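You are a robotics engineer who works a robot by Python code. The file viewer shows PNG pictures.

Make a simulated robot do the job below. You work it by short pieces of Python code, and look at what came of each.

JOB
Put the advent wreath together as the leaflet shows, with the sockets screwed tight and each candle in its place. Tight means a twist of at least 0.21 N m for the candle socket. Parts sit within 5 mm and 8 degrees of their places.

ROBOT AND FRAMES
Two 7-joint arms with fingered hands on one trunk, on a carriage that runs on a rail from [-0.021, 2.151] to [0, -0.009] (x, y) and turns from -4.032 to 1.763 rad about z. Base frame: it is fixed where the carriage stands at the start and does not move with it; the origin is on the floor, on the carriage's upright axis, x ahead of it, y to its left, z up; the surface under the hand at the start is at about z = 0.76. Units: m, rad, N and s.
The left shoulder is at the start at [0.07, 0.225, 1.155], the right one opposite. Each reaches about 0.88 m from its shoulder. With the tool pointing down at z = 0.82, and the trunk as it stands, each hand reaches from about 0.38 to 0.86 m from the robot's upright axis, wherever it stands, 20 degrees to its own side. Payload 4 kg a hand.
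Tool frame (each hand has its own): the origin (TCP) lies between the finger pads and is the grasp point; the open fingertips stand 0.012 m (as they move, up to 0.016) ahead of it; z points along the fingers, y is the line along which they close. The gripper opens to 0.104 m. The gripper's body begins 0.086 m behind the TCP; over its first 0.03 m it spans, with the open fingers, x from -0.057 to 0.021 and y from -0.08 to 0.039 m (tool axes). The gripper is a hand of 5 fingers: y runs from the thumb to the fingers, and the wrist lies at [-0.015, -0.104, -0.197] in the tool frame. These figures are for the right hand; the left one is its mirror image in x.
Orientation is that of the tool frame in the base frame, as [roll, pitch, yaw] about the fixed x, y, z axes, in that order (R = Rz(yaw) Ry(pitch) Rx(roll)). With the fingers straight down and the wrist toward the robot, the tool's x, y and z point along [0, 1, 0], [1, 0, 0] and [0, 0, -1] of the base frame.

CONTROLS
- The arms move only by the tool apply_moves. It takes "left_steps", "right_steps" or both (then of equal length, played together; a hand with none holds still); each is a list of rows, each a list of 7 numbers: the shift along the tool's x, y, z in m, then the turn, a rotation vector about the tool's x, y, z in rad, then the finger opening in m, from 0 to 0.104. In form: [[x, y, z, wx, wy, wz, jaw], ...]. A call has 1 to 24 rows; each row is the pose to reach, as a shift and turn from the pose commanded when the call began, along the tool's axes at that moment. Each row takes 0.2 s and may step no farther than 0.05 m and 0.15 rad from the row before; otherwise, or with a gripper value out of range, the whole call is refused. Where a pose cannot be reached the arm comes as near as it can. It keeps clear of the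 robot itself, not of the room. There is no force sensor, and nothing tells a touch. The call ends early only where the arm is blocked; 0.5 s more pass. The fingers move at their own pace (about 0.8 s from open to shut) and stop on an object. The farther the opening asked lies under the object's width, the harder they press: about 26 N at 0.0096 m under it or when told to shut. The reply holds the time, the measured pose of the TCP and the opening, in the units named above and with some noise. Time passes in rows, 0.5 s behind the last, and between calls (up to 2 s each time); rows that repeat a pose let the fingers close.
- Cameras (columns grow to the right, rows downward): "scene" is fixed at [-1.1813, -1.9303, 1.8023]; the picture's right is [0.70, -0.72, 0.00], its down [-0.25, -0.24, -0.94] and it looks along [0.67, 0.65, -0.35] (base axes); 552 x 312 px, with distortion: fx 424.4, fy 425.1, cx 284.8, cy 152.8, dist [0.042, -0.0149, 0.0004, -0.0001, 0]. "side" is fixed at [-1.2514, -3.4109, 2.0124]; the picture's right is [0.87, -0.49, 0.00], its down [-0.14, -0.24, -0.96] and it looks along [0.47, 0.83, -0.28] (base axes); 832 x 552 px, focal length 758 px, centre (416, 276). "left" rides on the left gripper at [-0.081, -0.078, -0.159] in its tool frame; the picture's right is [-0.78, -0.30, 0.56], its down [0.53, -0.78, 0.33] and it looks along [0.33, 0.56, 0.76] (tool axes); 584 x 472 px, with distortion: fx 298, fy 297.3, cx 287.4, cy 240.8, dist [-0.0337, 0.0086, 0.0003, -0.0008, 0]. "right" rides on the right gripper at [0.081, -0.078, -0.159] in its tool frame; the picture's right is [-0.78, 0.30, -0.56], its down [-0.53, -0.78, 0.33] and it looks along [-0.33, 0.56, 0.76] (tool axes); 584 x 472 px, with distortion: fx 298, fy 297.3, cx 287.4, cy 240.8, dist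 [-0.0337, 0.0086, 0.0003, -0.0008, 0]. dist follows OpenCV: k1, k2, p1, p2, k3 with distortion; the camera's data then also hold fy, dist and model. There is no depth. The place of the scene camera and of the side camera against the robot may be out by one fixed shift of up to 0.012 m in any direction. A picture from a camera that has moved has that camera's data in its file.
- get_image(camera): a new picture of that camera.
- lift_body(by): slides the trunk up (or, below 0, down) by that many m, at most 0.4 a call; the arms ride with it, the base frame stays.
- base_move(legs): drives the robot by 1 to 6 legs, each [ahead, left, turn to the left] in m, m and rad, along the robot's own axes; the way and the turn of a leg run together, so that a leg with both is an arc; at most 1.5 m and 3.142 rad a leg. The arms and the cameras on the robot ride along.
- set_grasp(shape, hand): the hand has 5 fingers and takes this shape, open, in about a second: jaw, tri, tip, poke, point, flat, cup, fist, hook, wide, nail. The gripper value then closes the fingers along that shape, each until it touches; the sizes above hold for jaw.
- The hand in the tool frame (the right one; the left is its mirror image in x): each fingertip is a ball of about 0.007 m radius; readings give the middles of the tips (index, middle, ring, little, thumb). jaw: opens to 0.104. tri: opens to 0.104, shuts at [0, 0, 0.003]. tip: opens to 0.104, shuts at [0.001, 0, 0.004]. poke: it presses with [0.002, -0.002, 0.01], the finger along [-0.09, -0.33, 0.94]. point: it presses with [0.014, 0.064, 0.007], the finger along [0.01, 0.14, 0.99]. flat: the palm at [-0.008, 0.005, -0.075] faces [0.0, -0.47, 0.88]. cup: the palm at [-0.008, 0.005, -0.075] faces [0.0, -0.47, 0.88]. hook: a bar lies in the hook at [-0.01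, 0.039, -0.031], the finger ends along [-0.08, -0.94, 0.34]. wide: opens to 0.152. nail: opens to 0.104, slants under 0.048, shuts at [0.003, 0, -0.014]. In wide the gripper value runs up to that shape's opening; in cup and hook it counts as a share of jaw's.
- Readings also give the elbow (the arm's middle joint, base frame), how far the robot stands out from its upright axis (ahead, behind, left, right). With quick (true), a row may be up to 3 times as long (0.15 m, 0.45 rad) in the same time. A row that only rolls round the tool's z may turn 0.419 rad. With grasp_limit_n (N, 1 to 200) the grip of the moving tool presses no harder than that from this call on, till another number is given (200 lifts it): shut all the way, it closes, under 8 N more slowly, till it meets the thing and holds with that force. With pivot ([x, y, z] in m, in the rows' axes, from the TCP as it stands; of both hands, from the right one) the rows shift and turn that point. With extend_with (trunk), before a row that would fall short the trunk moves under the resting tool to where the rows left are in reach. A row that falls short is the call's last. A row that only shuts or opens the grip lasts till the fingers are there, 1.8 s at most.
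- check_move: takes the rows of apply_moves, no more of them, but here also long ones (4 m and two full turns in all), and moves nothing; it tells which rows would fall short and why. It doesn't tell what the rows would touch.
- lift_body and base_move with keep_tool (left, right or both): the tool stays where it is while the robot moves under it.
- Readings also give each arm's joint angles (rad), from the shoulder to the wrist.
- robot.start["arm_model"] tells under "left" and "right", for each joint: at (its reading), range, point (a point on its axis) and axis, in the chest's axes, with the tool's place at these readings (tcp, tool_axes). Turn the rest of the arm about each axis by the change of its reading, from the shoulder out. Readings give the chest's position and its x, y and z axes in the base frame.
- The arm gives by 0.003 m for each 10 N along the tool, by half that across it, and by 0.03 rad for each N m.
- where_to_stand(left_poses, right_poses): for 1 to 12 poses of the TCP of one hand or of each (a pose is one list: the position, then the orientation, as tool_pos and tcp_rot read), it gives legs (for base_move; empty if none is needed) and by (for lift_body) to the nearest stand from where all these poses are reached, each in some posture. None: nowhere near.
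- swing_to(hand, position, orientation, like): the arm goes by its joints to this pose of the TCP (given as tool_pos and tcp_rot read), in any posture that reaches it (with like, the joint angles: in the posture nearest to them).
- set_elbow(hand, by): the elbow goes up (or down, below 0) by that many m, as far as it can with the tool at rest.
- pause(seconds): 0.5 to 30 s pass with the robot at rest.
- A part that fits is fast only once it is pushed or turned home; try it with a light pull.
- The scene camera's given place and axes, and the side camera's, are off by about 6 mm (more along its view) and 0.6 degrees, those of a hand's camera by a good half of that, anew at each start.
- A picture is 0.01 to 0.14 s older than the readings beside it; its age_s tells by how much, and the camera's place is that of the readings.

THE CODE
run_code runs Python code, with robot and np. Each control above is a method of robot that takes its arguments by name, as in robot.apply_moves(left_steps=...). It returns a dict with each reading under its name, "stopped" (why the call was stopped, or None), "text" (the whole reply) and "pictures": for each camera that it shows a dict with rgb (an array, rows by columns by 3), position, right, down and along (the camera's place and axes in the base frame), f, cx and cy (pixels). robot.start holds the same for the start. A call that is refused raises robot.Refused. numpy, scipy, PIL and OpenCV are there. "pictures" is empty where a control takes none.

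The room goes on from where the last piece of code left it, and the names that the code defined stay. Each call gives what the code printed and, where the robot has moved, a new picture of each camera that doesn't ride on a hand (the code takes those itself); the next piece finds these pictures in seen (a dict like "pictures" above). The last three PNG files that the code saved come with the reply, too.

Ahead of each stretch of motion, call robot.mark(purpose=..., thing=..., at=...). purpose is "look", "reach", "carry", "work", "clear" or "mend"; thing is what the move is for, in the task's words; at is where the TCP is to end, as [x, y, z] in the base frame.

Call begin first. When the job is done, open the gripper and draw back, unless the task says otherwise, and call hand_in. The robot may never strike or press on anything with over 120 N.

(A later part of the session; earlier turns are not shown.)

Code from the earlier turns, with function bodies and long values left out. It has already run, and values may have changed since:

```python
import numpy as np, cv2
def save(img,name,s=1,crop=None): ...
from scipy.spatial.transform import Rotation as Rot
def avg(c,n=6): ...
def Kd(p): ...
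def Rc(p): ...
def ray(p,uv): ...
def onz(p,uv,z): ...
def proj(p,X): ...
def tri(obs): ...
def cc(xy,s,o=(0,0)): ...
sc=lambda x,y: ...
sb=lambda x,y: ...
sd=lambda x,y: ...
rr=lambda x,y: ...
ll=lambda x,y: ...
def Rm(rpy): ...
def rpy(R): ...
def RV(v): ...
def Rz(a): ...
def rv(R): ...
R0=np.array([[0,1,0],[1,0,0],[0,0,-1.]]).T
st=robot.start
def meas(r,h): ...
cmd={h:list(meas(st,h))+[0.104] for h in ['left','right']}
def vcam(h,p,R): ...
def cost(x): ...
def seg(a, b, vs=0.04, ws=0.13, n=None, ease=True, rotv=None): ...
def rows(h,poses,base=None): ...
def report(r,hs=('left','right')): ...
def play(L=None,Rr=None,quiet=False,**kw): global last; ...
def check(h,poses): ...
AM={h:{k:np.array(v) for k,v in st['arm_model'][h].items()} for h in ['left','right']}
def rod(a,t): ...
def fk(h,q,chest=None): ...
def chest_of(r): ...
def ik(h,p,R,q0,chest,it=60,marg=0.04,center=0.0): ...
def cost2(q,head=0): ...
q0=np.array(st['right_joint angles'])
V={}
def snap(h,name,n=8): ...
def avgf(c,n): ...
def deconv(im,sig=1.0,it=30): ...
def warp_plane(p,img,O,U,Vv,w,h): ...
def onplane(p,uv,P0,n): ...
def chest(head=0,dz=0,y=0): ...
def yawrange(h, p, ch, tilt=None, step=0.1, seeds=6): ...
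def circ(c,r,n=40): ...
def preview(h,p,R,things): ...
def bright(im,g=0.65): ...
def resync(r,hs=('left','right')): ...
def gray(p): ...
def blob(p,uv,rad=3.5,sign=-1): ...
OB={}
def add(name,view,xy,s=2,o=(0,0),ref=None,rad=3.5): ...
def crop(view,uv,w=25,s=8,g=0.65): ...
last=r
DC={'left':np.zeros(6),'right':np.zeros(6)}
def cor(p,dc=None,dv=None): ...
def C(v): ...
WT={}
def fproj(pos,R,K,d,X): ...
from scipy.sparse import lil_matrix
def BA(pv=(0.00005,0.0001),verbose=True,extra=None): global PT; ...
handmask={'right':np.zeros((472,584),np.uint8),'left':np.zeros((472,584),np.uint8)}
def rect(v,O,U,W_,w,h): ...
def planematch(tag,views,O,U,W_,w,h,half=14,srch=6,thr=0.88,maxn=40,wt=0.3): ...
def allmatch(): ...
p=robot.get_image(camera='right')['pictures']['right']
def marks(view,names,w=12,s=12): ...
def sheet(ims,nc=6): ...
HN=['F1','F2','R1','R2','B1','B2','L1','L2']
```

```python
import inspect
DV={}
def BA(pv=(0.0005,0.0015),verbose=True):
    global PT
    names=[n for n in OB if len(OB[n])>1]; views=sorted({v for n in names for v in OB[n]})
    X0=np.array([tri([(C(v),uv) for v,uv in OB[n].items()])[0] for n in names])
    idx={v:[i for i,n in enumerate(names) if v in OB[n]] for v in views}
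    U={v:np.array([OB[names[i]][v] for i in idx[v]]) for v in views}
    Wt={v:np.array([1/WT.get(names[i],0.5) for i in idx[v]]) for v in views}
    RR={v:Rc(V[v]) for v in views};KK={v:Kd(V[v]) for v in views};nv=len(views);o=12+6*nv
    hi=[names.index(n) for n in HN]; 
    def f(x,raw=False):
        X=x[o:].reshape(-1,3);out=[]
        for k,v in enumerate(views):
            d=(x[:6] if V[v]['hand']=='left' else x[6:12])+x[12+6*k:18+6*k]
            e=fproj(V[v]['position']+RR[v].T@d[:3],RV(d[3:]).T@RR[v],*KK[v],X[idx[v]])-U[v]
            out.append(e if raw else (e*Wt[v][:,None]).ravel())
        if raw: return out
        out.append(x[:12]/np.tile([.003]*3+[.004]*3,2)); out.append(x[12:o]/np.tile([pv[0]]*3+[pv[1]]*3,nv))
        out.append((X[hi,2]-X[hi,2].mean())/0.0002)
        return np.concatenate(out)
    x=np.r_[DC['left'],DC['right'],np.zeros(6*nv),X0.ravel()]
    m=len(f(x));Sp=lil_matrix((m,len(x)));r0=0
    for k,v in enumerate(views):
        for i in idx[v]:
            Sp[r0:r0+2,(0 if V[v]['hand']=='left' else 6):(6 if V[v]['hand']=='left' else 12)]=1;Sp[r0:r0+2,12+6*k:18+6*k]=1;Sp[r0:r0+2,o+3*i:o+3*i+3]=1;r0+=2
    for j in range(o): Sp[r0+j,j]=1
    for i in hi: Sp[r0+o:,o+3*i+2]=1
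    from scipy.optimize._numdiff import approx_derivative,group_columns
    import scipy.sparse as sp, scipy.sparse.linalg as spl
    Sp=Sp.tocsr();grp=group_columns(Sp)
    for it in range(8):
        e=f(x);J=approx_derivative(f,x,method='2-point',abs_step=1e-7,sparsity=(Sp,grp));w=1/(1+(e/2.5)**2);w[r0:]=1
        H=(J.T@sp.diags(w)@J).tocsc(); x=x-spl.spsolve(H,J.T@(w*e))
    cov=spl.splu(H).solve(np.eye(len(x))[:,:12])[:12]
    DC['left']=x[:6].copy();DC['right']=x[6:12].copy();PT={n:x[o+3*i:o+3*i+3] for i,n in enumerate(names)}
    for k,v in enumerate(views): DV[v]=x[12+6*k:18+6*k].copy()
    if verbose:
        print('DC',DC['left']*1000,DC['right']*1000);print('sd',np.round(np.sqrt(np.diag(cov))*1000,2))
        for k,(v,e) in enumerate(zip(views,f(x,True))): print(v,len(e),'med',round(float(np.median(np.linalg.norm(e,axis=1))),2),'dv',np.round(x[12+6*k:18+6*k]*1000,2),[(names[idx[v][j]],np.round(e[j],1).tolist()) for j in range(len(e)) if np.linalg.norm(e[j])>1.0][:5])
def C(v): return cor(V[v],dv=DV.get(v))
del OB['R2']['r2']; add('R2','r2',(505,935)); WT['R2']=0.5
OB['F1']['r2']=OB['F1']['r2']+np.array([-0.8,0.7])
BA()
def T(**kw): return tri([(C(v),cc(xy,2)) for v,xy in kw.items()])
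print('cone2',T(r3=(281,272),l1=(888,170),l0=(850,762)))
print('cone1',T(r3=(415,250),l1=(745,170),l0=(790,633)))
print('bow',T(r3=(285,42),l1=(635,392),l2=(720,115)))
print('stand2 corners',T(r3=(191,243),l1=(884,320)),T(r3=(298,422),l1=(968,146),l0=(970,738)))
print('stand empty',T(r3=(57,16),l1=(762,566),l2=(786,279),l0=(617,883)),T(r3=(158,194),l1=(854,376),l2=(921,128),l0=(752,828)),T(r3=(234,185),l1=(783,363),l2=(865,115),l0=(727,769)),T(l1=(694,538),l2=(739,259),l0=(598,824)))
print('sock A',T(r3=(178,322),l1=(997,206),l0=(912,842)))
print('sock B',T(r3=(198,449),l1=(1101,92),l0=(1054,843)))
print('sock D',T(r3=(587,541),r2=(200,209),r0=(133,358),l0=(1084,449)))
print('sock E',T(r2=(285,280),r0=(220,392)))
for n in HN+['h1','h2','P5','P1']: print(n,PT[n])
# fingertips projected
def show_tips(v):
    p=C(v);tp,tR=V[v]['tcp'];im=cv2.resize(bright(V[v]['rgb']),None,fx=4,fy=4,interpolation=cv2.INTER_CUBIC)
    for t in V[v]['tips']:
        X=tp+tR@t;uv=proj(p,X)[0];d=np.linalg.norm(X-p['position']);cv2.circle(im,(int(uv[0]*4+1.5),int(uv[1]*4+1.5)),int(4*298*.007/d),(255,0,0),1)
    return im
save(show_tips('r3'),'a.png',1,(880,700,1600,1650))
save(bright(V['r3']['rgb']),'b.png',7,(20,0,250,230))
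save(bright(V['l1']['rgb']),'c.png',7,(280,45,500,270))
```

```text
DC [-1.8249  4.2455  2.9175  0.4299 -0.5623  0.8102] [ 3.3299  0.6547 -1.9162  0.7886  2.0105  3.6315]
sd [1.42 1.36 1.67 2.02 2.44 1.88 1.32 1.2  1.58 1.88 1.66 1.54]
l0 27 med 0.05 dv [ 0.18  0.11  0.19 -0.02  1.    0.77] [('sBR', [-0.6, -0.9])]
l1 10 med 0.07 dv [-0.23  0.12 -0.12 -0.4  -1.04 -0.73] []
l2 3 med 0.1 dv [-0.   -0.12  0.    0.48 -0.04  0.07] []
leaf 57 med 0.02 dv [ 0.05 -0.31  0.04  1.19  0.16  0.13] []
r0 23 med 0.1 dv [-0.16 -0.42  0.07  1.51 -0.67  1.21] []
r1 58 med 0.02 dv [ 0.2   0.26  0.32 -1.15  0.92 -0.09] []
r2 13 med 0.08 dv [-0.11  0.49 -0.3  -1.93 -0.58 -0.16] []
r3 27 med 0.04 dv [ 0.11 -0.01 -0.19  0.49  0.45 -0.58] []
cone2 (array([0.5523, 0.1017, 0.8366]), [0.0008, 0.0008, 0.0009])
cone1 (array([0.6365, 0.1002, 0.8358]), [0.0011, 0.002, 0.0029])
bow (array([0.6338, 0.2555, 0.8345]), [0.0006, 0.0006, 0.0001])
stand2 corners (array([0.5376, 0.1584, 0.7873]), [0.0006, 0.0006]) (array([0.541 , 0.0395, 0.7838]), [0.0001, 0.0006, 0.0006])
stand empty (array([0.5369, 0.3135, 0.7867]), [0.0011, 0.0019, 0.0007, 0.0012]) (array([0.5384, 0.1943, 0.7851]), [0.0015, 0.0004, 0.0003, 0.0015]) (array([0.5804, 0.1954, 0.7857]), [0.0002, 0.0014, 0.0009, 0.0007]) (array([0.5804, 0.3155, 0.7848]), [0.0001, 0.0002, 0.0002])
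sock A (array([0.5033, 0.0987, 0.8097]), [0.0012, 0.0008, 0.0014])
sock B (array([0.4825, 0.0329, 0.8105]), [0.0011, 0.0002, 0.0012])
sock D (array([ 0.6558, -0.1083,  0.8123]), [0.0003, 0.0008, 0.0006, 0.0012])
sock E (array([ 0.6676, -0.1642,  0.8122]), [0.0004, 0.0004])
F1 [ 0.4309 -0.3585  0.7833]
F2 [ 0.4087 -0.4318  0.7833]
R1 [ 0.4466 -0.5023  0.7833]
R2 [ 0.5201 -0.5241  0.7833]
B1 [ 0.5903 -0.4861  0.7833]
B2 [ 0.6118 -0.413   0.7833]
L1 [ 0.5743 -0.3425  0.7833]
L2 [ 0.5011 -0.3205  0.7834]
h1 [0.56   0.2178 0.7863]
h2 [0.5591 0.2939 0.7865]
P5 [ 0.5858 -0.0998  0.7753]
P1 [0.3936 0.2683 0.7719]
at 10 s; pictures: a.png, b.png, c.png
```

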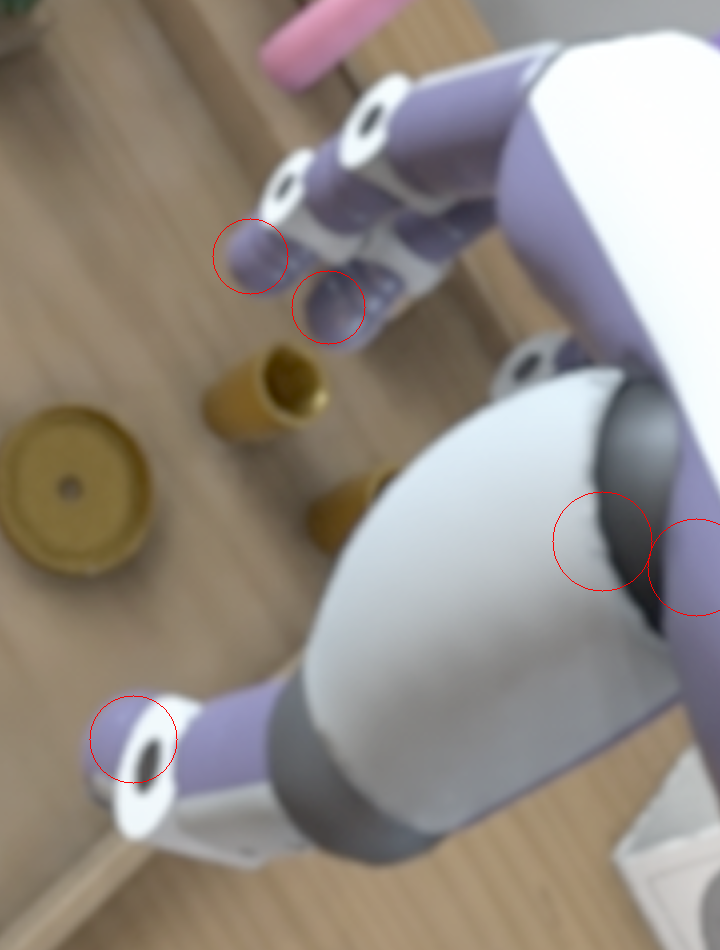

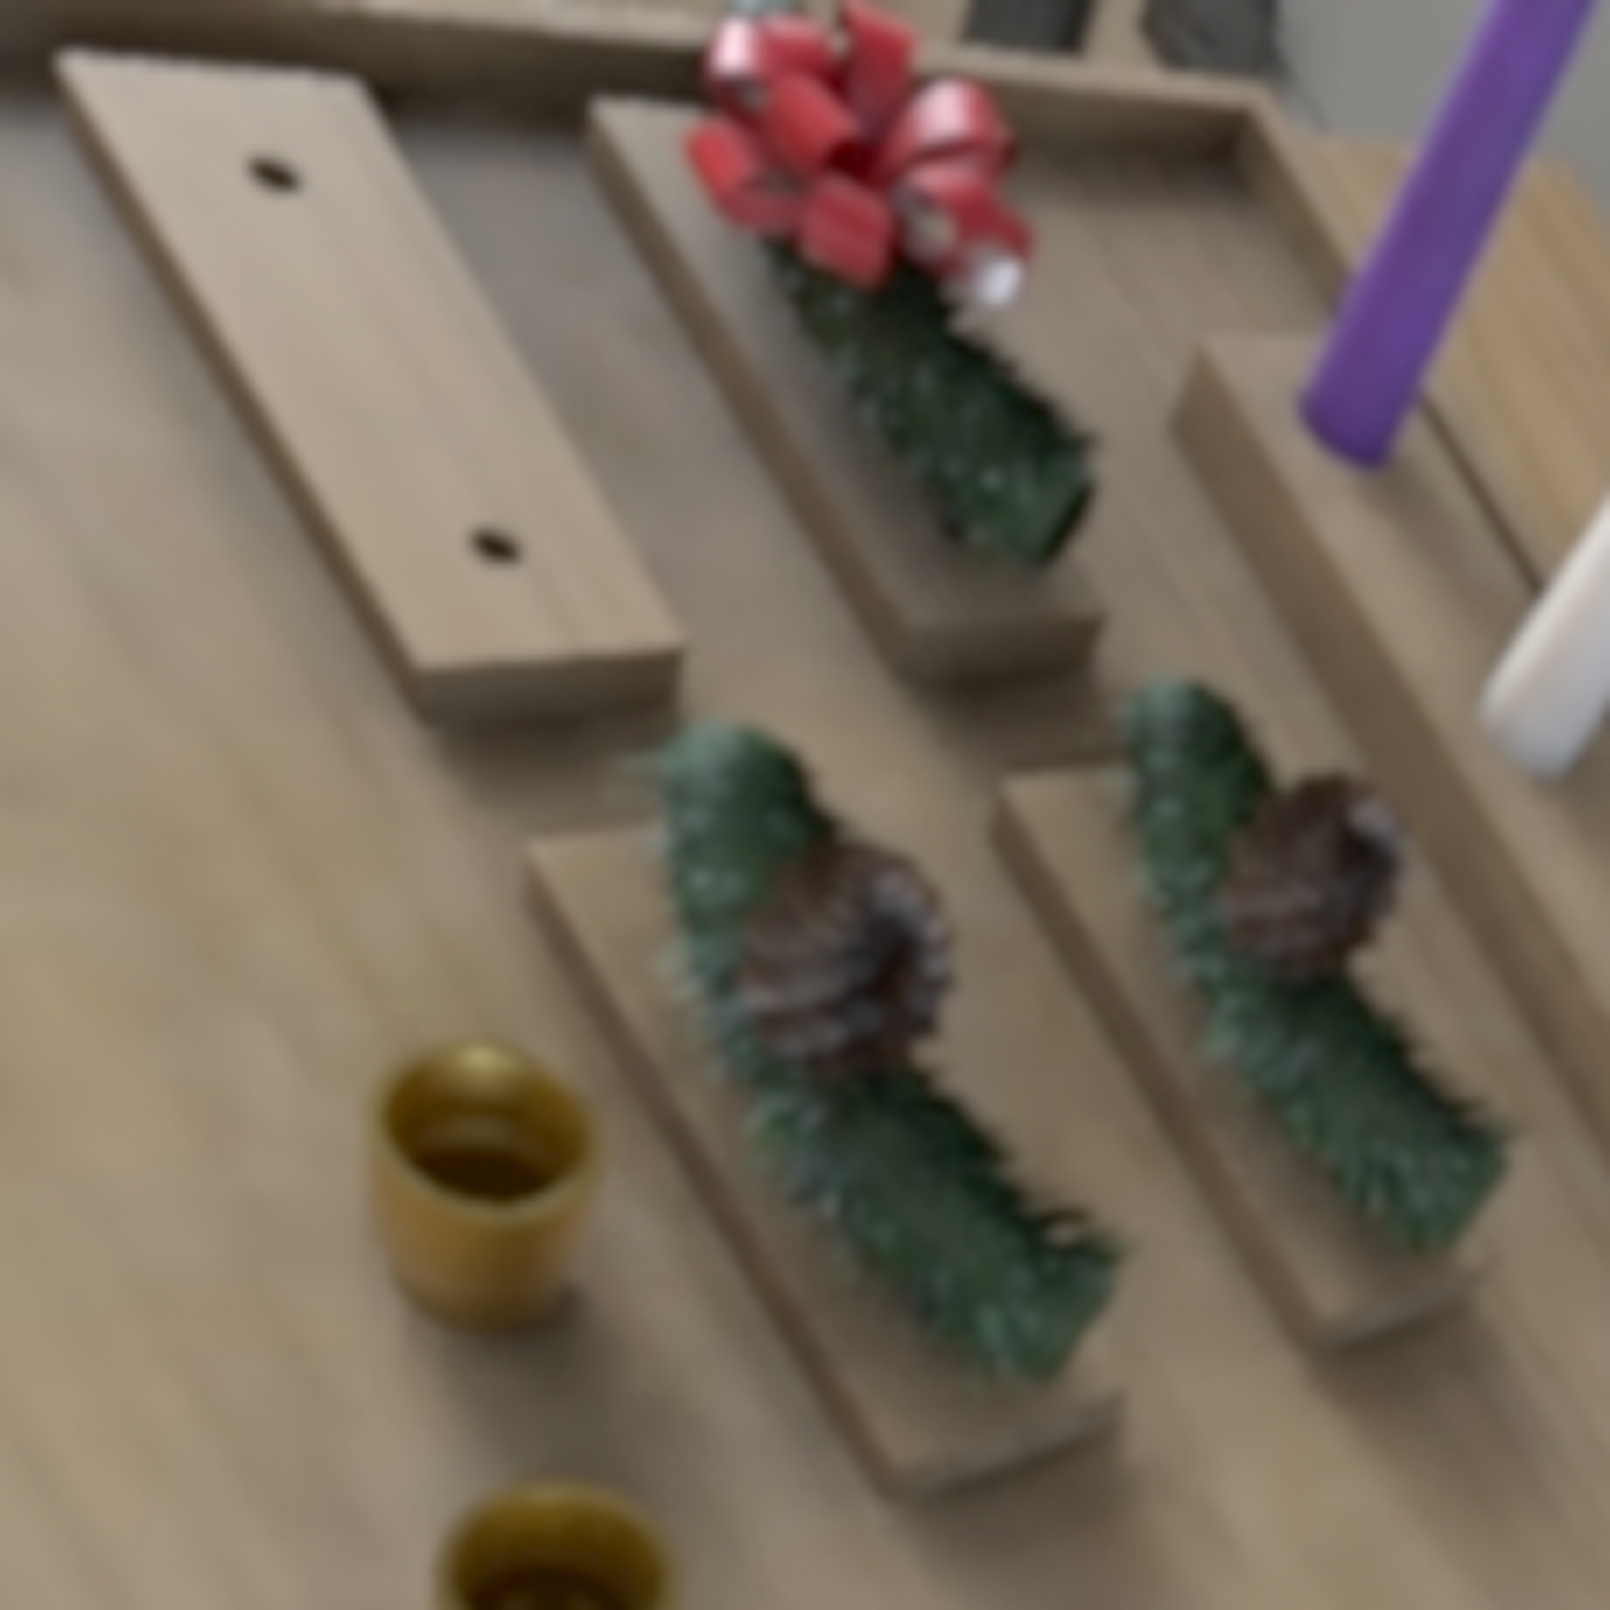

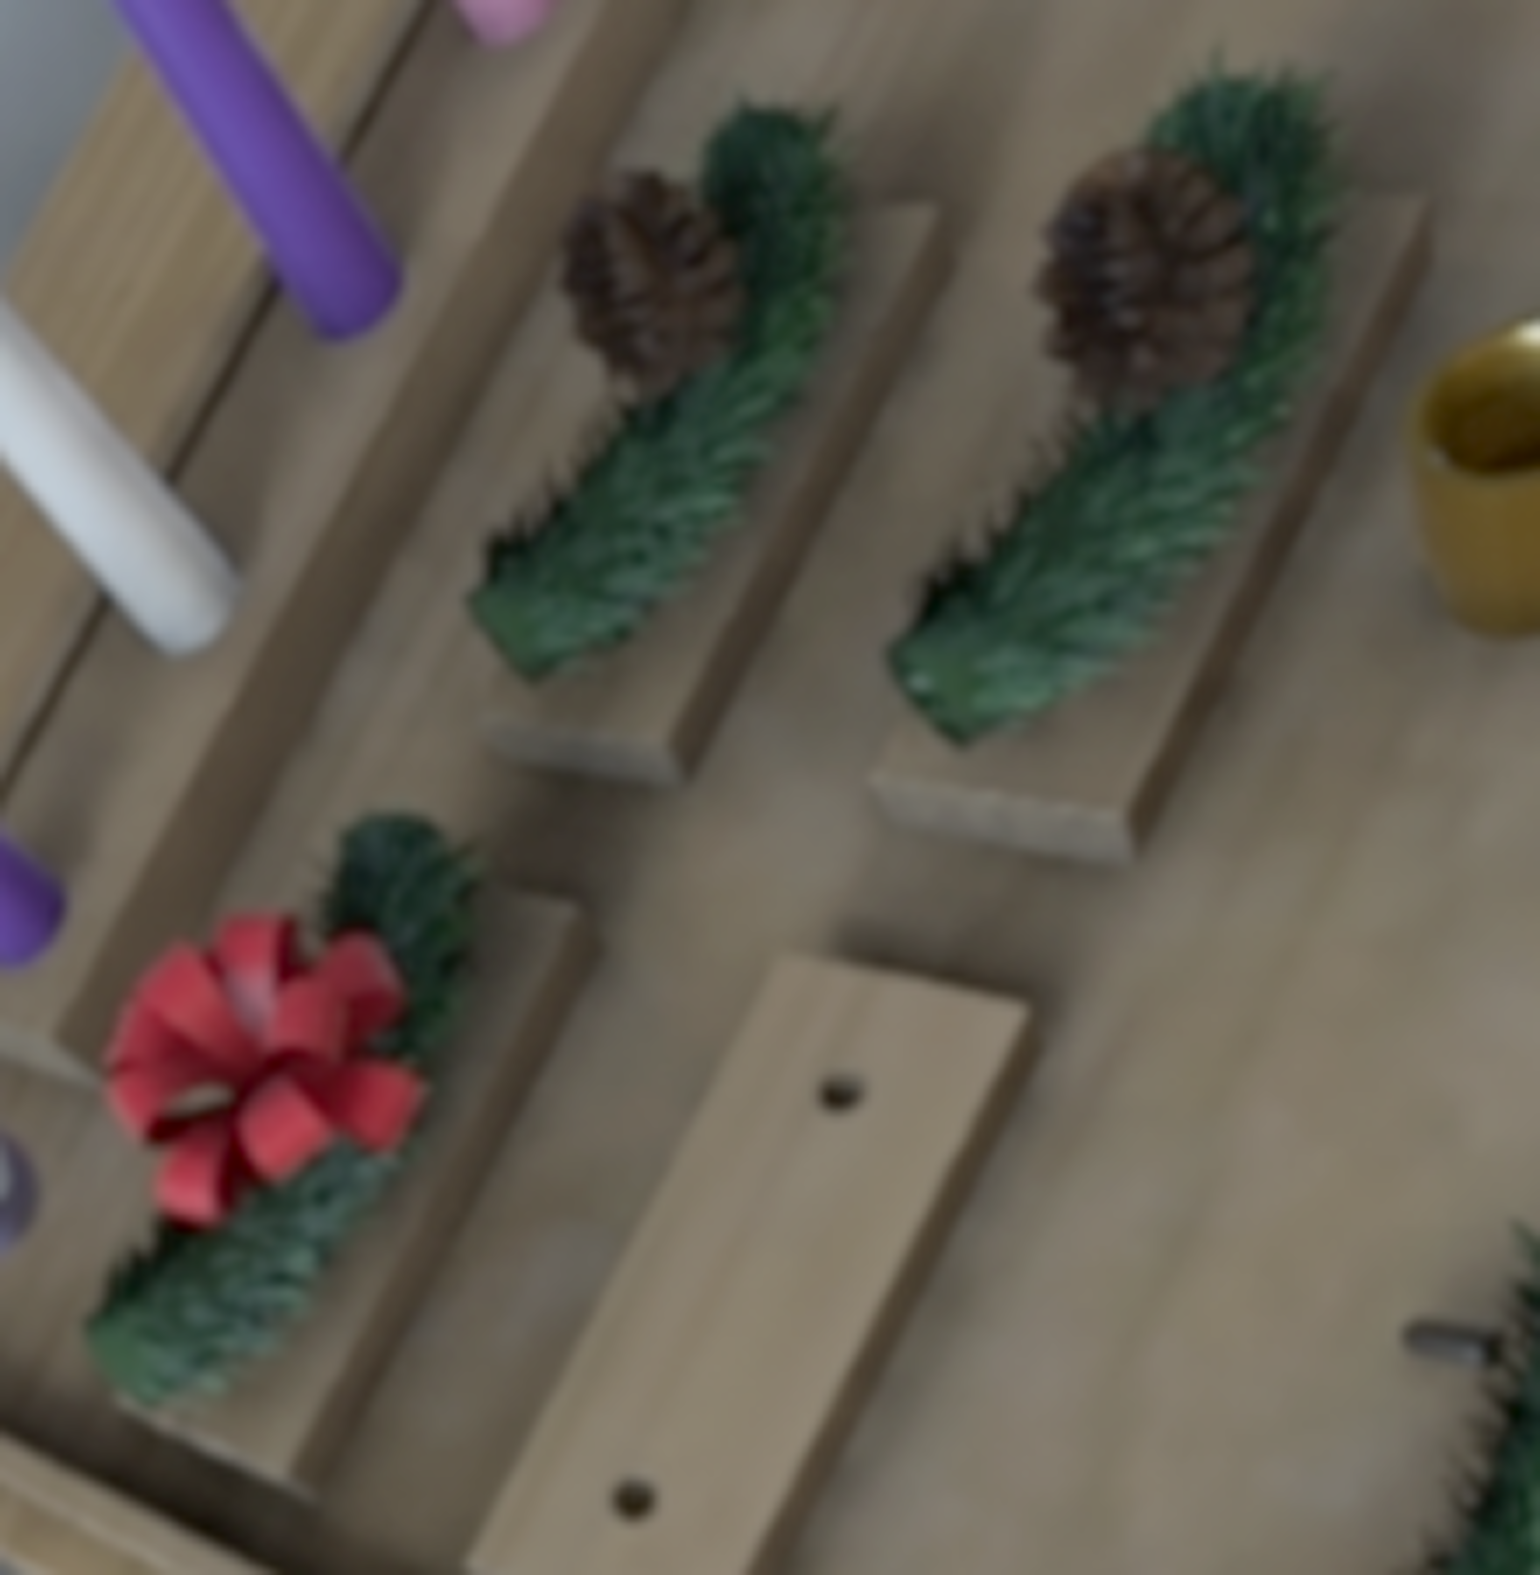

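```python
def go(h,wps,quiet=False,**kw):
    # wps: list of [p,R,jaw,(opts)]
    a=cmd[h];path=[]
    for w in wps:
        o=w[3] if len(w)>3 else {}
        b=[np.array(w[0],float),w[1],w[2]];path+=seg(a,b,**o);a=b
    return run(h,path,quiet,**kw)
def run(h,path,quiet=False,**kw):
    step=max(1,int(np.ceil(len(path)/24))); c=robot.check_move(**{h+'_steps':rows(h,path[::-1][::step][::-1])})
    if 'every row is in reach' not in c['text']:
        raise RuntimeError(c['text'])
    return play(**({'L':path} if h=='left' else {'Rr':path}),quiet=quiet,**kw)
def flow(a,wps,vs=0.042,ws=0.135,slow_end=1.0,slow_start=1.0,jaw_frac=None):
    # smooth path through waypoints (rounded corners), yaw given as absolute unwrapped rotations via R list
    pts=[a]+[[np.array(w[0],float),w[1],w[2]] for w in wps]
    dense=[pts[0]]
    for i in range(len(pts)-1):
        d=max(np.linalg.norm(pts[i+1][0]-pts[i][0])/vs,np.linalg.norm(rv(pts[i+1][1]@pts[i][1].T))/ws,0.3)
        dense+=seg(pts[i],pts[i+1],n=max(2,int(d*10)),ease=False)
    Pp=np.array([d[0] for d in dense]);Q=np.array([Rot.from_matrix(d[1]).as_quat() for d in dense]);J=np.array([d[2] for d in dense])
    for i in range(1,len(Q)):
        if Q[i]@Q[i-1]<0: Q[i]*=-1
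    from scipy.ndimage import uniform_filter1d
    k=15;pad=lambda A:np.concatenate([np.repeat(A[:1],k//2,0),A,np.repeat(A[-1:],k//2,0)])
    Pp,Q,J=[uniform_filter1d(pad(A),k,axis=0,mode='nearest') for A in (Pp,Q,J)]
    n=int(np.ceil((len(Pp)-1)/10));out=[]
    for i in range(1,n+1):
        t=i/n*(len(Pp)-1);i0=min(int(t),len(Pp)-2);f=t-i0
        out.append([Pp[i0]*(1-f)+Pp[i0+1]*f,Rot.from_quat(Q[i0]*(1-f)+Q[i0+1]*f).as_matrix(),J[i0]*(1-f)+J[i0+1]*f])
    out[-1]=pts[-1]
    return out
def Y(deg): return Rz(np.radians(deg))@R0
r=run('right',flow(cmd['right'],[[[0.548,0.09,0.93],Y(3),0.055],[[0.551,0.1017,0.89],Y(0),0.055]]))
print(r['right_elbow'])
snap('right','r4',12)
save(bright(V['r4']['rgb']),'a.png',2)
save(show_tips('r4'),'b.png',1,(500,700,1600,1750))
```

```text
Traceback (most recent call last):
  File "code20", line 34, in <module>
    r=run('right',flow(cmd['right'],[[[0.548,0.09,0.93],Y(3),0.055],[[0.551,0.1017,0.89],Y(0),0.055]]))
  File "code20", line 12, in run
    raise RuntimeError(c['text'])
RuntimeError: right hand would fall short: row 5, 6, 7 (row 5: joint 1, 2 at its end (1 is at the shoulder); short by 0.028 m and 0.07 rad; another posture of the arm reaches the last pose; with extend_with the robot looks for a place from which the rows are in reach)
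right fingertips at the last pose, as now bent (base frame): [[0.595, 0.111, 0.885], [0.594, 0.093, 0.885], [0.544, 0.077, 0.945], [0.544, 0.066, 0.951], [0.51, 0.102, 0.886]]
at 10 s; pictures: scene, side
```

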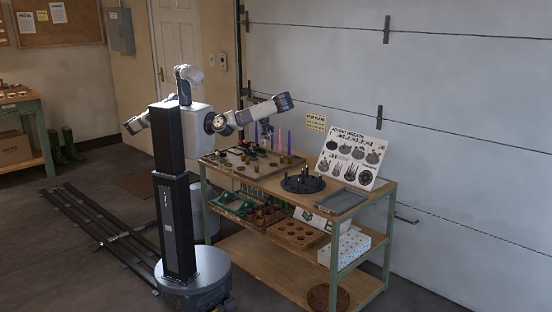

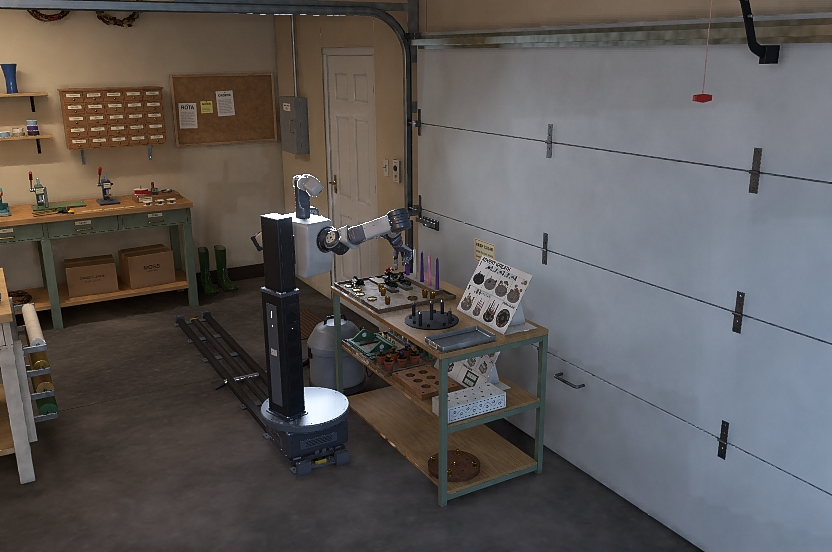

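```python
CHn=chest(0.3)
def families(h,p,R,ch,n=60,seed=0):
    rng=np.random.default_rng(seed);lo,hi=AM[h]['range'].T;out=[]
    for i in range(n):
        q,e=ik(h,np.array(p),R,lo+(hi-lo)*rng.random(7),ch,it=80)
        if e<5e-4:
            el=fk(h,q,ch)[2][3]; out.append((q,el,np.minimum(q-lo,hi-q).min()))
    out.sort(key=lambda t:(t[0][1]>1.571,t[0][5]>0,t[1][2])); return out
for p,yw in [([0.551,0.1017,0.86],0),([0.551,0.1017,0.86],35),([0.48,-0.52,0.84],72)]:
    print(p,yw)
    for q,el,m in families('right',p,Y(yw),CHn,50)[::2]: print('  ',np.round(q,2),np.round(el,2),round(m,2))
for yw in (10,20,30,45,60):
    c=robot.check_move(right_steps=rows('right',flow(cmd['right'],[[[0.548,0.09,0.93],Y(yw),0.055],[[0.551,0.1017,0.84],Y(yw),0.055]]))); print(yw,c['text'].split('\n')[0])
```

```text
[0.551, 0.1017, 0.86] 0
   [ 0.36 -0.36 -0.26  1.84 -0.58 -1.68  0.36] [ 0.22 -0.04  0.87] 0.04
   [ 0.36 -0.36 -0.26  1.84 -0.59 -1.68  0.36] [ 0.22 -0.04  0.87] 0.04
   [ 1.47  0.45 -1.74  1.84  0.78 -1.51  1.79] [ 0.47 -0.23  1.12] 0.5
   [ 1.55  0.43 -1.85  1.84  0.83 -1.44  1.85] [ 0.47 -0.22  1.14] 0.56
   [ 2.03  0.13 -2.45  1.84  1.13 -0.96  2.19] [ 0.44 -0.13  1.29] 0.12
   [ 0.92  0.37 -1.09  1.84 -2.79  1.8  -1.8 ] [ 0.42 -0.22  0.97] 0.07
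   [ 1.08  0.43 -1.28  1.84 -2.64  1.73 -1.65] [ 0.44 -0.23  1.01] 0.22
   [ 1.95  0.22 -2.34  1.84 -2.07  1.07 -1.02] [ 0.45 -0.16  1.27] 0.23
[0.551, 0.1017, 0.86] 35
   [ 0.38 -0.29 -0.13  1.89 -0.12 -1.66 -0.21] [ 0.24 -0.06  0.86] 0.11
   [ 1.32  0.63 -1.57  1.89  0.77 -1.15  1.1 ] [ 0.45 -0.29  1.09] 0.62
   [ 1.52  0.62 -1.81  1.89  0.82 -1.03  1.23] [ 0.46 -0.28  1.14] 0.62
   [ 2.06  0.28 -2.53  1.89  0.82 -0.56  1.82] [ 0.44 -0.18  1.29] 0.04
   [ 0.57  0.24 -0.57  1.89 -2.82  1.61 -2.76] [ 0.34 -0.2   0.88] 0.04
   [ 1.04  0.59 -1.22  1.89 -2.47  1.32 -2.24] [ 0.43 -0.29  1.01] 0.39
   [ 2.06  0.28 -2.53  1.89 -2.32  0.56 -1.32] [ 0.44 -0.18  1.29] 0.04
[0.48, -0.52, 0.84] 72
   [-0.87  1.21  0.85  1.28  2.02 -1.45 -1.59] [ 0.16 -0.52  1.08] 0.28
   [-1.1   1.27  0.94  1.28  2.15 -1.36 -1.64] [ 0.16 -0.53  1.11] 0.05
   [ 1.94  0.78  2.16  1.28 -1.94 -1.5  -2.81] [ 0.42 -0.37  1.23] 0.19
   [-0.13  0.88  0.9   1.28 -1.8   1.95  1.61] [ 0.2  -0.46  0.95] 0.06
   [-0.21  0.93  0.87  1.28 -1.7   1.88  1.62] [ 0.19 -0.47  0.96] 0.13
   [-0.69  1.15  0.82  1.28 -1.26  1.54  1.59] [ 0.16 -0.52  1.05] 0.46
   [1.43 0.59 1.86 1.28 1.81 1.96 0.3 ] [ 0.45 -0.31  1.11] 0.05
   [1.49 0.61 1.9  1.28 1.73 1.9  0.29] [ 0.45 -0.32  1.13] 0.1
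   [2.05 0.84 2.21 1.28 1.07 1.41 0.38] [ 0.4  -0.39  1.24] 0.36
   [2.87 1.2  2.29 1.28 0.13 1.08 0.87] [ 0.27 -0.49  1.26] 0.1
   [ 2.59  2.05 -2.33  1.28  1.77 -1.62 -1.53] [ 0.16 -0.51  1.02] 0.23
   [-0.46  2.01 -0.82  1.28 -2.82 -1.1  -2.39] [ 0.29 -0.47  1.27] 0.04
   [-0.47  2.01 -0.81  1.28 -2.81 -1.1  -2.39] [ 0.29 -0.47  1.27] 0.05
   [ 2.68  2.09 -2.32  1.28 -1.45  1.69  1.62] [ 0.17 -0.5   1.01] 0.24
   [ 1.99  1.86 -2.18  1.28 -0.96  1.34  1.49] [ 0.16 -0.53  1.11] 0.39
   [-0.94  2.23 -0.88  1.28  0.89  1.3   0.45] [ 0.37 -0.41  1.26] 0.22
10 right hand would fall short: row 6, 7, 8, 9 (row 6: joint 1, 2 at its end (1 is at the shoulder); short by 0.035 m and 0.052 rad; another posture of the arm reaches the last pose; with extend_with the robot looks for a place from which the rows are in reach)
20 right hand would fall short: row 6, 7, 8, 9 (row 6: joint 1, 2 at its end (1 is at the shoulder); short by 0.023 m and 0.017 rad; another posture of the arm reaches the last pose; with extend_with the robot looks for a place from which the rows are in reach)
30 right hand would fall short: row 6, 7, 8, 9 (row 6: joint 1, 2 at its end (1 is at the shoulder); short by 0.012 m and 0.0 rad; another posture of the arm reaches the last pose; with extend_with the robot looks for a place from which the rows are in reach)
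45 right hand would fall short: row 7, 8, 9 (row 7: joint 1, 2 at its end (1 is at the shoulder); short by 0.03 m and 0.0 rad; another posture of the arm reaches the last pose; with extend_with the robot looks for a place from which the rows are in reach)
60 right hand would fall short: row 7, 8, 9 (row 7: joint 1, 2 at its end (1 is at the shoulder); short by 0.02 m and 0.0 rad; another posture of the arm reaches the last pose; with extend_with the robot looks for a place from which the rows are in reach)
at 10 s; pictures: scene, side
```

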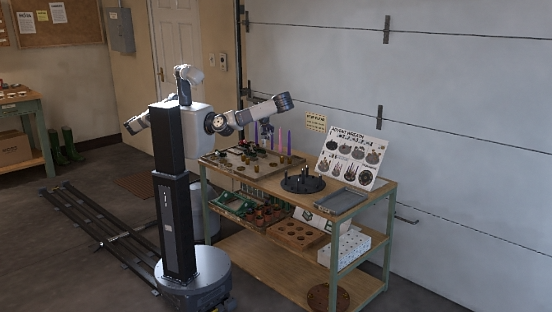

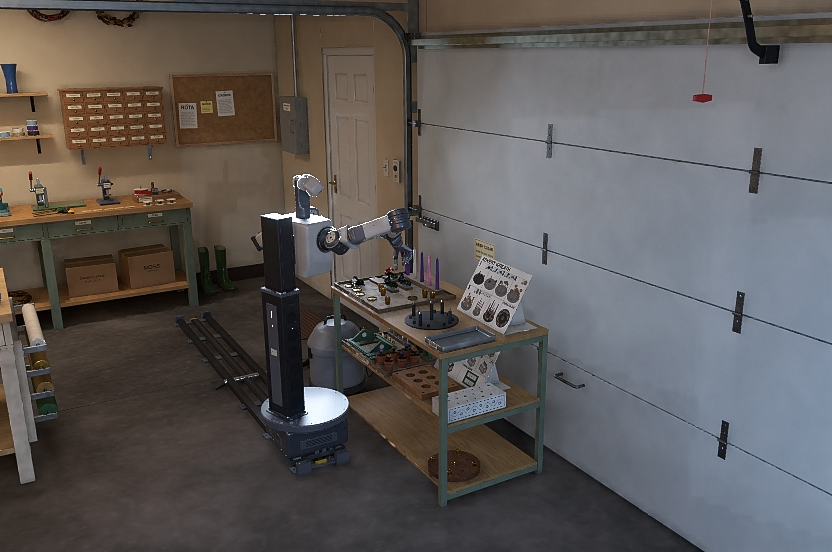

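```python
def simik(h,q,path,ch,center=0.0,marg=0.12,sub=2,start=None):
    out=[];q=np.array(q,float);a=start or [*fk(h,q,ch)[:2],0]
    for b in path:
        for s in seg(a,b,n=sub,ease=False):
            q,e=ik(h,s[0],s[1],q,ch,it=12,marg=marg,center=center)
        a=b;out.append((q.copy(),e,fk(h,q,ch)[2][3]))
    return out
qa=[-1.011, 2.218, 0.946, 0.438, 2.508, -1.168, -1.414];qb=[-0.384, 1.18, 0.737, 1.918, 1.295, -1.339, 0.035];qc=[-0.63, 2.073, 0.483, 2.302, 1.129, -0.745, 1.094]
for cen in (0,0.02,0.1,0.3):
    print(cen)
    for q_0,q_1,ch in [(q0,qa,chest(0)),(qa,qb,chest(0)),(qb,qc,CHn)]:
        A_=[*fk('right',q_0,ch)[:2],0];B_=[*fk('right',q_1,ch)[:2],0]
        o=simik('right',q_0,seg(A_,B_),ch,center=cen); print('   ',np.round(o[-1][0],2),'real',q_1)
    A_=[*fk('left',st['left_joint angles'],chest(0))[:2],0];ql=[0.504, 1.093, -0.229, 1.883, 1.353, -1.353, -0.168];B_=[*fk('left',ql,chest(0))[:2],0]
    print('   ',np.round(simik('left',st['left_joint angles'],seg(A_,B_),chest(0),center=cen)[-1][0],2),ql)
```

```text
0
    [-1.01  2.22  0.94  0.44  2.51 -1.17 -1.41] real [-1.011, 2.218, 0.946, 0.438, 2.508, -1.168, -1.414]
    [-0.41  1.19  0.75  1.92  1.3  -1.33  0.04] real [-0.384, 1.18, 0.737, 1.918, 1.295, -1.339, 0.035]
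    [-0.63  2.07  0.48  2.3   1.13 -0.74  1.09] real [-0.63, 2.073, 0.483, 2.302, 1.129, -0.745, 1.094]
    [ 0.59  1.2  -0.4   1.88  1.43 -1.24 -0.15] [0.504, 1.093, -0.229, 1.883, 1.353, -1.353, -0.168]
0.02
    [-1.03  2.21  1.03  0.44  2.43 -1.18 -1.4 ] real [-1.011, 2.218, 0.946, 0.438, 2.508, -1.168, -1.414]
    [-0.37  1.18  0.73  1.92  1.29 -1.34  0.03] real [-0.384, 1.18, 0.737, 1.918, 1.295, -1.339, 0.035]
    [-0.6   2.1   0.44  2.3   1.13 -0.72  1.11] real [-0.63, 2.073, 0.483, 2.302, 1.129, -0.745, 1.094]
    [ 0.93  1.34 -0.86  1.88  1.54 -1.05 -0.13] [0.504, 1.093, -0.229, 1.883, 1.353, -1.353, -0.168]
0.1
    [-1.03  2.21  1.04  0.44  2.42 -1.18 -1.4 ] real [-1.011, 2.218, 0.946, 0.438, 2.508, -1.168, -1.414]
    [-0.33  1.16  0.71  1.92  1.27 -1.37  0.02] real [-0.384, 1.18, 0.737, 1.918, 1.295, -1.339, 0.035]
    [-0.59  2.11  0.43  2.3   1.12 -0.7   1.12] real [-0.63, 2.073, 0.483, 2.302, 1.129, -0.745, 1.094]
    [ 1.23  1.38 -1.21  1.88  1.59 -0.98 -0.13] [0.504, 1.093, -0.229, 1.883, 1.353, -1.353, -0.168]
0.3
    [-1.03  2.2   1.06  0.46  2.4  -1.17 -1.39] real [-1.011, 2.218, 0.946, 0.438, 2.508, -1.168, -1.414]
    [-0.34  1.16  0.72  1.92  1.28 -1.36  0.03] real [-0.384, 1.18, 0.737, 1.918, 1.295, -1.339, 0.035]
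    [-0.59  2.11  0.43  2.3   1.12 -0.7   1.12] real [-0.63, 2.073, 0.483, 2.302, 1.129, -0.745, 1.094]
    [ 1.12  1.37 -1.08  1.88  1.58 -1.   -0.13] [0.504, 1.093, -0.229, 1.883, 1.353, -1.353, -0.168]
at 10 s; pictures: none, as the robot has not moved
```

```python
def swivel(h,q,ch,dz,marg=0.12,maxit=400):
    q=np.array(q,float);p,R,pts,axs=fk(h,q,ch);z0=pts[3][2];lo,hi=AM[h]['range'].T
    for i in range(maxit):
        pp,RR,pts,axs=fk(h,q,ch)
        if (pts[3][2]-z0)*np.sign(dz)>=abs(dz): break
        J=np.vstack([np.cross(axs,pp-pts).T,axs.T]);n=np.linalg.svd(J)[2][-1]
        g=np.cross(axs[:3],pts[3]-pts[:3])[:,2]@n[:3]; q2=q+n*np.sign(g*dz)*0.02
        if ((q2<lo+marg)&(q2<q)).any() or ((q2>hi-marg)&(q2>q)).any(): break
        q,e=ik(h,p,R,q2,ch,it=5,marg=0.0)
    return q,fk(h,q,ch)[2][3]
qn=np.array(last['right_joint angles'])
for dz in (-0.05,-0.1,-0.15,-0.2,-0.25,-0.3): print(dz,*[np.round(x,2) for x in swivel('right',qn,CHn,dz)])
def simjob(h,q,ch,wps,start=None,pr=True):
    a=start or [*fk(h,q,ch)[:2],0.05];res=[]
    for nm,p,R in wps:
        b=[np.array(p,float),R if not np.isscalar(R) else Y(R),0.05];o=simik(h,q,seg(a,b,ease=False),ch,sub=1,start=a);q=o[-1][0];a=b
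        lo,hi=AM[h]['range'].T
        res.append((nm,q,max(x[1] for x in o)))
        if pr: print('   ',nm,np.round(q,2),'elbow',np.round(o[-1][2],2),'err %.4f'%max(x[1] for x in o),'marg %.2f'%min(np.minimum(x[0]-lo,hi-x[0]).min() for x in o))
    return res
job=[('s2',[0.551,0.10,0.84],0),('up',[0.55,0.1,0.93],0),('R',[0.48,-0.52,0.92],72),('Rdn',[0.48,-0.52,0.83],72),('up',[0.48,-0.52,0.93],72),('bow',[0.634,0.255,0.92],20),('bowdn',[0.634,0.255,0.83],20),('up',[0.6,0.2,0.93],20),('F',[0.413,-0.39,0.92],3),('Fdn',[0.413,-0.39,0.83],3),('up',[0.413,-0.39,0.93],3),('s1',[0.636,0.1,0.92],60),('s1dn',[0.636,0.1,0.84],60),('up',[0.6,0.1,0.93],60),('L',[0.54,-0.325,0.92],-47),('Ldn',[0.54,-0.325,0.83],-47)]
for dzt in (0,0.1,0.18):
  for de in (-0.22,):
    q,el=swivel('right',qn,CHn,de)
    p,R=fk('right',q,CHn)[:2]
    for d in np.linspace(0,dzt,6): q,e=ik('right',p,R,q,chest(0.3,d),marg=0.12)
    print(dzt,de,np.round(q,2)); simjob('right',q,chest(0.3,dzt),job)
```

```text
-0.05 [-0.86  1.94  0.78  2.3   1.13 -0.9   0.99] [ 0.33 -0.46  1.23]
-0.1 [-1.03  1.89  0.98  2.3   1.13 -0.97  0.95] [ 0.33 -0.46  1.21]
-0.15 [-1.03  1.89  0.98  2.3   1.13 -0.97  0.95] [ 0.33 -0.46  1.21]
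-0.2 [-1.03  1.89  0.98  2.3   1.13 -0.97  0.95] [ 0.33 -0.46  1.21]
-0.25 [-1.03  1.89  0.98  2.3   1.13 -0.97  0.95] [ 0.33 -0.46  1.21]
-0.3 [-1.03  1.89  0.98  2.3   1.13 -0.97  0.95] [ 0.33 -0.46  1.21]
0 -0.22 [-1.03  1.89  0.98  2.3   1.13 -0.97  0.95]
    s2 [-1.03  2.45  0.74  2.15  0.91 -0.89  1.99] elbow [ 0.42 -0.32  1.28] err 0.1801 marg 0.12
    up [-1.03  2.45  0.94  2.13  1.08 -1.07  1.86] elbow [ 0.42 -0.32  1.28] err 0.1624 marg 0.12
    R [-0.61  1.15  1.01  1.34  1.81 -1.75 -1.41] elbow [ 0.17 -0.52  1.05] err 0.0827 marg 0.12
    Rdn [-0.57  1.1   0.78  1.27  1.8  -1.59 -1.55] elbow [ 0.16 -0.51  1.03] err 0.0000 marg 0.31
    up [-0.63  1.17  1.03  1.34  1.82 -1.76 -1.39] elbow [ 0.17 -0.52  1.05] err 0.0000 marg 0.25
    bow [-1.03  2.45  0.93  1.94  1.11 -0.65  1.45] elbow [ 0.42 -0.32  1.28] err 0.2839 marg 0.12
    bowdn [-1.03  2.45  0.8   1.94  1.06 -0.52  1.5 ] elbow [ 0.42 -0.32  1.28] err 0.3272 marg 0.12
    up [-1.03  2.45  0.94  2.    1.08 -0.74  1.51] elbow [ 0.42 -0.32  1.28] err 0.2931 marg 0.12
    F [-0.75  0.65  1.16  2.39  1.1  -1.47  0.15] elbow [ 0.03 -0.45  0.96] err 0.1729 marg 0.12
    Fdn [-0.76  0.5   0.93  2.3   0.91 -1.25  0.03] elbow [ 0.   -0.42  0.94] err 0.0000 marg 0.15
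    up [-0.75  0.67  1.18  2.39  1.12 -1.5   0.16] elbow [ 0.04 -0.46  0.96] err 0.0000 marg 0.12
    s1 [ 0.98  0.44 -0.76  1.53  0.98 -1.36 -0.02] elbow [ 0.43 -0.24  0.99] err 0.0132 marg 0.12
    s1dn [ 0.86  0.44 -0.79  1.47  0.92 -1.2  -0.08] elbow [ 0.41 -0.25  0.96] err 0.0000 marg 0.72
    up [ 0.95  0.47 -0.76  1.68  0.96 -1.41  0.08] elbow [ 0.42 -0.25  0.99] err 0.0000 marg 0.60
    L [ 0.05  1.31 -0.04  2.21  0.72 -1.81  1.62] elbow [ 0.25 -0.5   1.07] err 0.0001 marg 0.20
    Ldn [-0.05  1.21 -0.16  2.13  0.51 -1.66  1.67] elbow [ 0.24 -0.49  1.03] err 0.0000 marg 0.25
0.1 -0.22 [-1.03  2.07  0.57  2.25  0.68 -0.71  1.36]
    s2 [-1.03  2.45  0.54  2.16  0.71 -0.74  2.14] elbow [ 0.42 -0.32  1.38] err 0.2484 marg 0.12
    up [-1.03  2.45  0.71  2.16  0.89 -0.88  2.01] elbow [ 0.42 -0.32  1.38] err 0.2267 marg 0.12
    R [ 0.04  1.81 -0.96  1.25 -0.14  1.06  1.02] elbow [ 0.24 -0.51  1.32] err 0.1419 marg 0.12
    Rdn [ 0.02  1.57 -0.9   1.08 -0.29  1.04  1.01] elbow [ 0.25 -0.52  1.24] err 0.0000 marg 0.83
    up [ 0.02  1.84 -0.95  1.27 -0.11  1.07  1.02] elbow [ 0.24 -0.51  1.33] err 0.0000 marg 0.73
    bow [-1.03  2.45  0.78  1.93  0.97 -0.47  1.58] elbow [ 0.42 -0.32  1.38] err 0.3393 marg 0.12
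    bowdn [-1.03  2.45  0.66  1.97  0.86 -0.43  1.67] elbow [ 0.42 -0.32  1.38] err 0.3824 marg 0.12
    up [-1.03  2.45  0.77  1.98  0.99 -0.54  1.57] elbow [ 0.42 -0.32  1.38] err 0.3489 marg 0.12
    F [ 0.12  2.11 -1.25  2.29 -0.49 -0.43  2.42] elbow [ 0.21 -0.49  1.41] err 0.2238 marg 0.12
    Fdn [ 0.06  1.82 -1.27  2.11 -0.53 -0.54  2.36] elbow [ 0.23 -0.51  1.32] err 0.0000 marg 0.28
    up [ 0.13  2.14 -1.25  2.3  -0.49 -0.41  2.44] elbow [ 0.21 -0.48  1.42] err 0.0000 marg 0.21
    s1 [-1.03  2.45  0.58  1.87  1.34 -0.18  0.6 ] elbow [ 0.42 -0.32  1.38] err 0.1525 marg 0.12
    s1dn [-1.03  2.45  0.47  1.92  0.64 -0.13  1.28] elbow [ 0.42 -0.33  1.38] err 0.2037 marg 0.12
    up [-1.03  2.45  0.6   1.93  1.17 -0.21  0.79] elbow [ 0.42 -0.32  1.38] err 0.1792 marg 0.12
    L [-0.79  2.04  0.09  2.12  0.79 -1.13  2.34] elbow [ 0.34 -0.45  1.35] err 0.1067 marg 0.12
    Ldn [-1.03  1.98  0.19  1.99  0.68 -1.09  2.4 ] elbow [ 0.35 -0.45  1.31] err 0.0675 marg 0.12
0.18 -0.22 [-1.03  2.45  0.18  2.16  0.03 -0.55  2.22]
    s2 [-1.03  2.45  0.4   2.2   0.43 -0.68  2.39] elbow [ 0.42 -0.33  1.46] err 0.3167 marg 0.12
    up [-1.03  2.45  0.55  2.18  0.69 -0.77  2.17] elbow [ 0.42 -0.32  1.46] err 0.2933 marg 0.12
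    R [ 0.13  1.59 -1.02  1.1  -0.27  1.04  1.02] elbow [ 0.24 -0.52  1.33] err 0.2007 marg 0.12
    Rdn [ 0.18  1.32 -1.    0.81 -0.4   1.08  0.96] elbow [ 0.26 -0.5   1.24] err 0.0001 marg 0.78
    up [ 0.11  1.62 -1.    1.13 -0.26  1.04  1.02] elbow [ 0.24 -0.52  1.34] err 0.0001 marg 0.91
    bow [ 1.06 -0.28 -0.16  0.15 -2.74  0.56  2.88] elbow [ 0.38 -0.01  1.19] err 0.1820 marg 0.12
    bowdn [ 0.9  -0.28 -0.16  0.15 -2.74  0.34  2.88] elbow [ 0.36 -0.02  1.15] err 0.1685 marg 0.12
    up [ 1.07 -0.28 -0.2   0.15 -2.74  0.67  2.88] elbow [ 0.39 -0.01  1.2 ] err 0.2340 marg 0.12
    F [ 1.04 -0.28 -0.91  0.15 -2.74  1.58  2.88] elbow [ 0.37 -0.01  1.18] err 0.8991 marg 0.12
    Fdn [ 0.87 -0.28 -0.89  0.15 -2.74  1.38  2.88] elbow [ 0.34 -0.01  1.14] err 0.8953 marg 0.12
    up [ 1.06 -0.28 -0.92  0.15 -2.74  1.6   2.88] elbow [ 0.37 -0.    1.19] err 0.9003 marg 0.12
    s1 [ 0.54  0.01 -0.17  1.31 -2.69  1.29  2.56] elbow [ 0.32 -0.14  1.05] err 0.8488 marg 0.12
    s1dn [ 0.51 -0.   -0.17  1.09 -2.67  1.08  2.45] elbow [ 0.31 -0.14  1.05] err 0.0000 marg 0.18
    up [ 0.45  0.   -0.19  1.48 -2.73  1.36  2.61] elbow [ 0.29 -0.14  1.04] err 0.0000 marg 0.14
    L [ 0.02 -0.27  1.12  2.03 -2.74  1.09  2.88] elbow [ 0.13 -0.12  1.  ] err 0.2081 marg 0.12
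    Ldn [-0.01 -0.25  1.06  1.76 -2.74  0.82  2.88] elbow [ 0.12 -0.13  1.  ] err 0.2002 marg 0.12
at 10 s; pictures: none, as the robot has not moved
```

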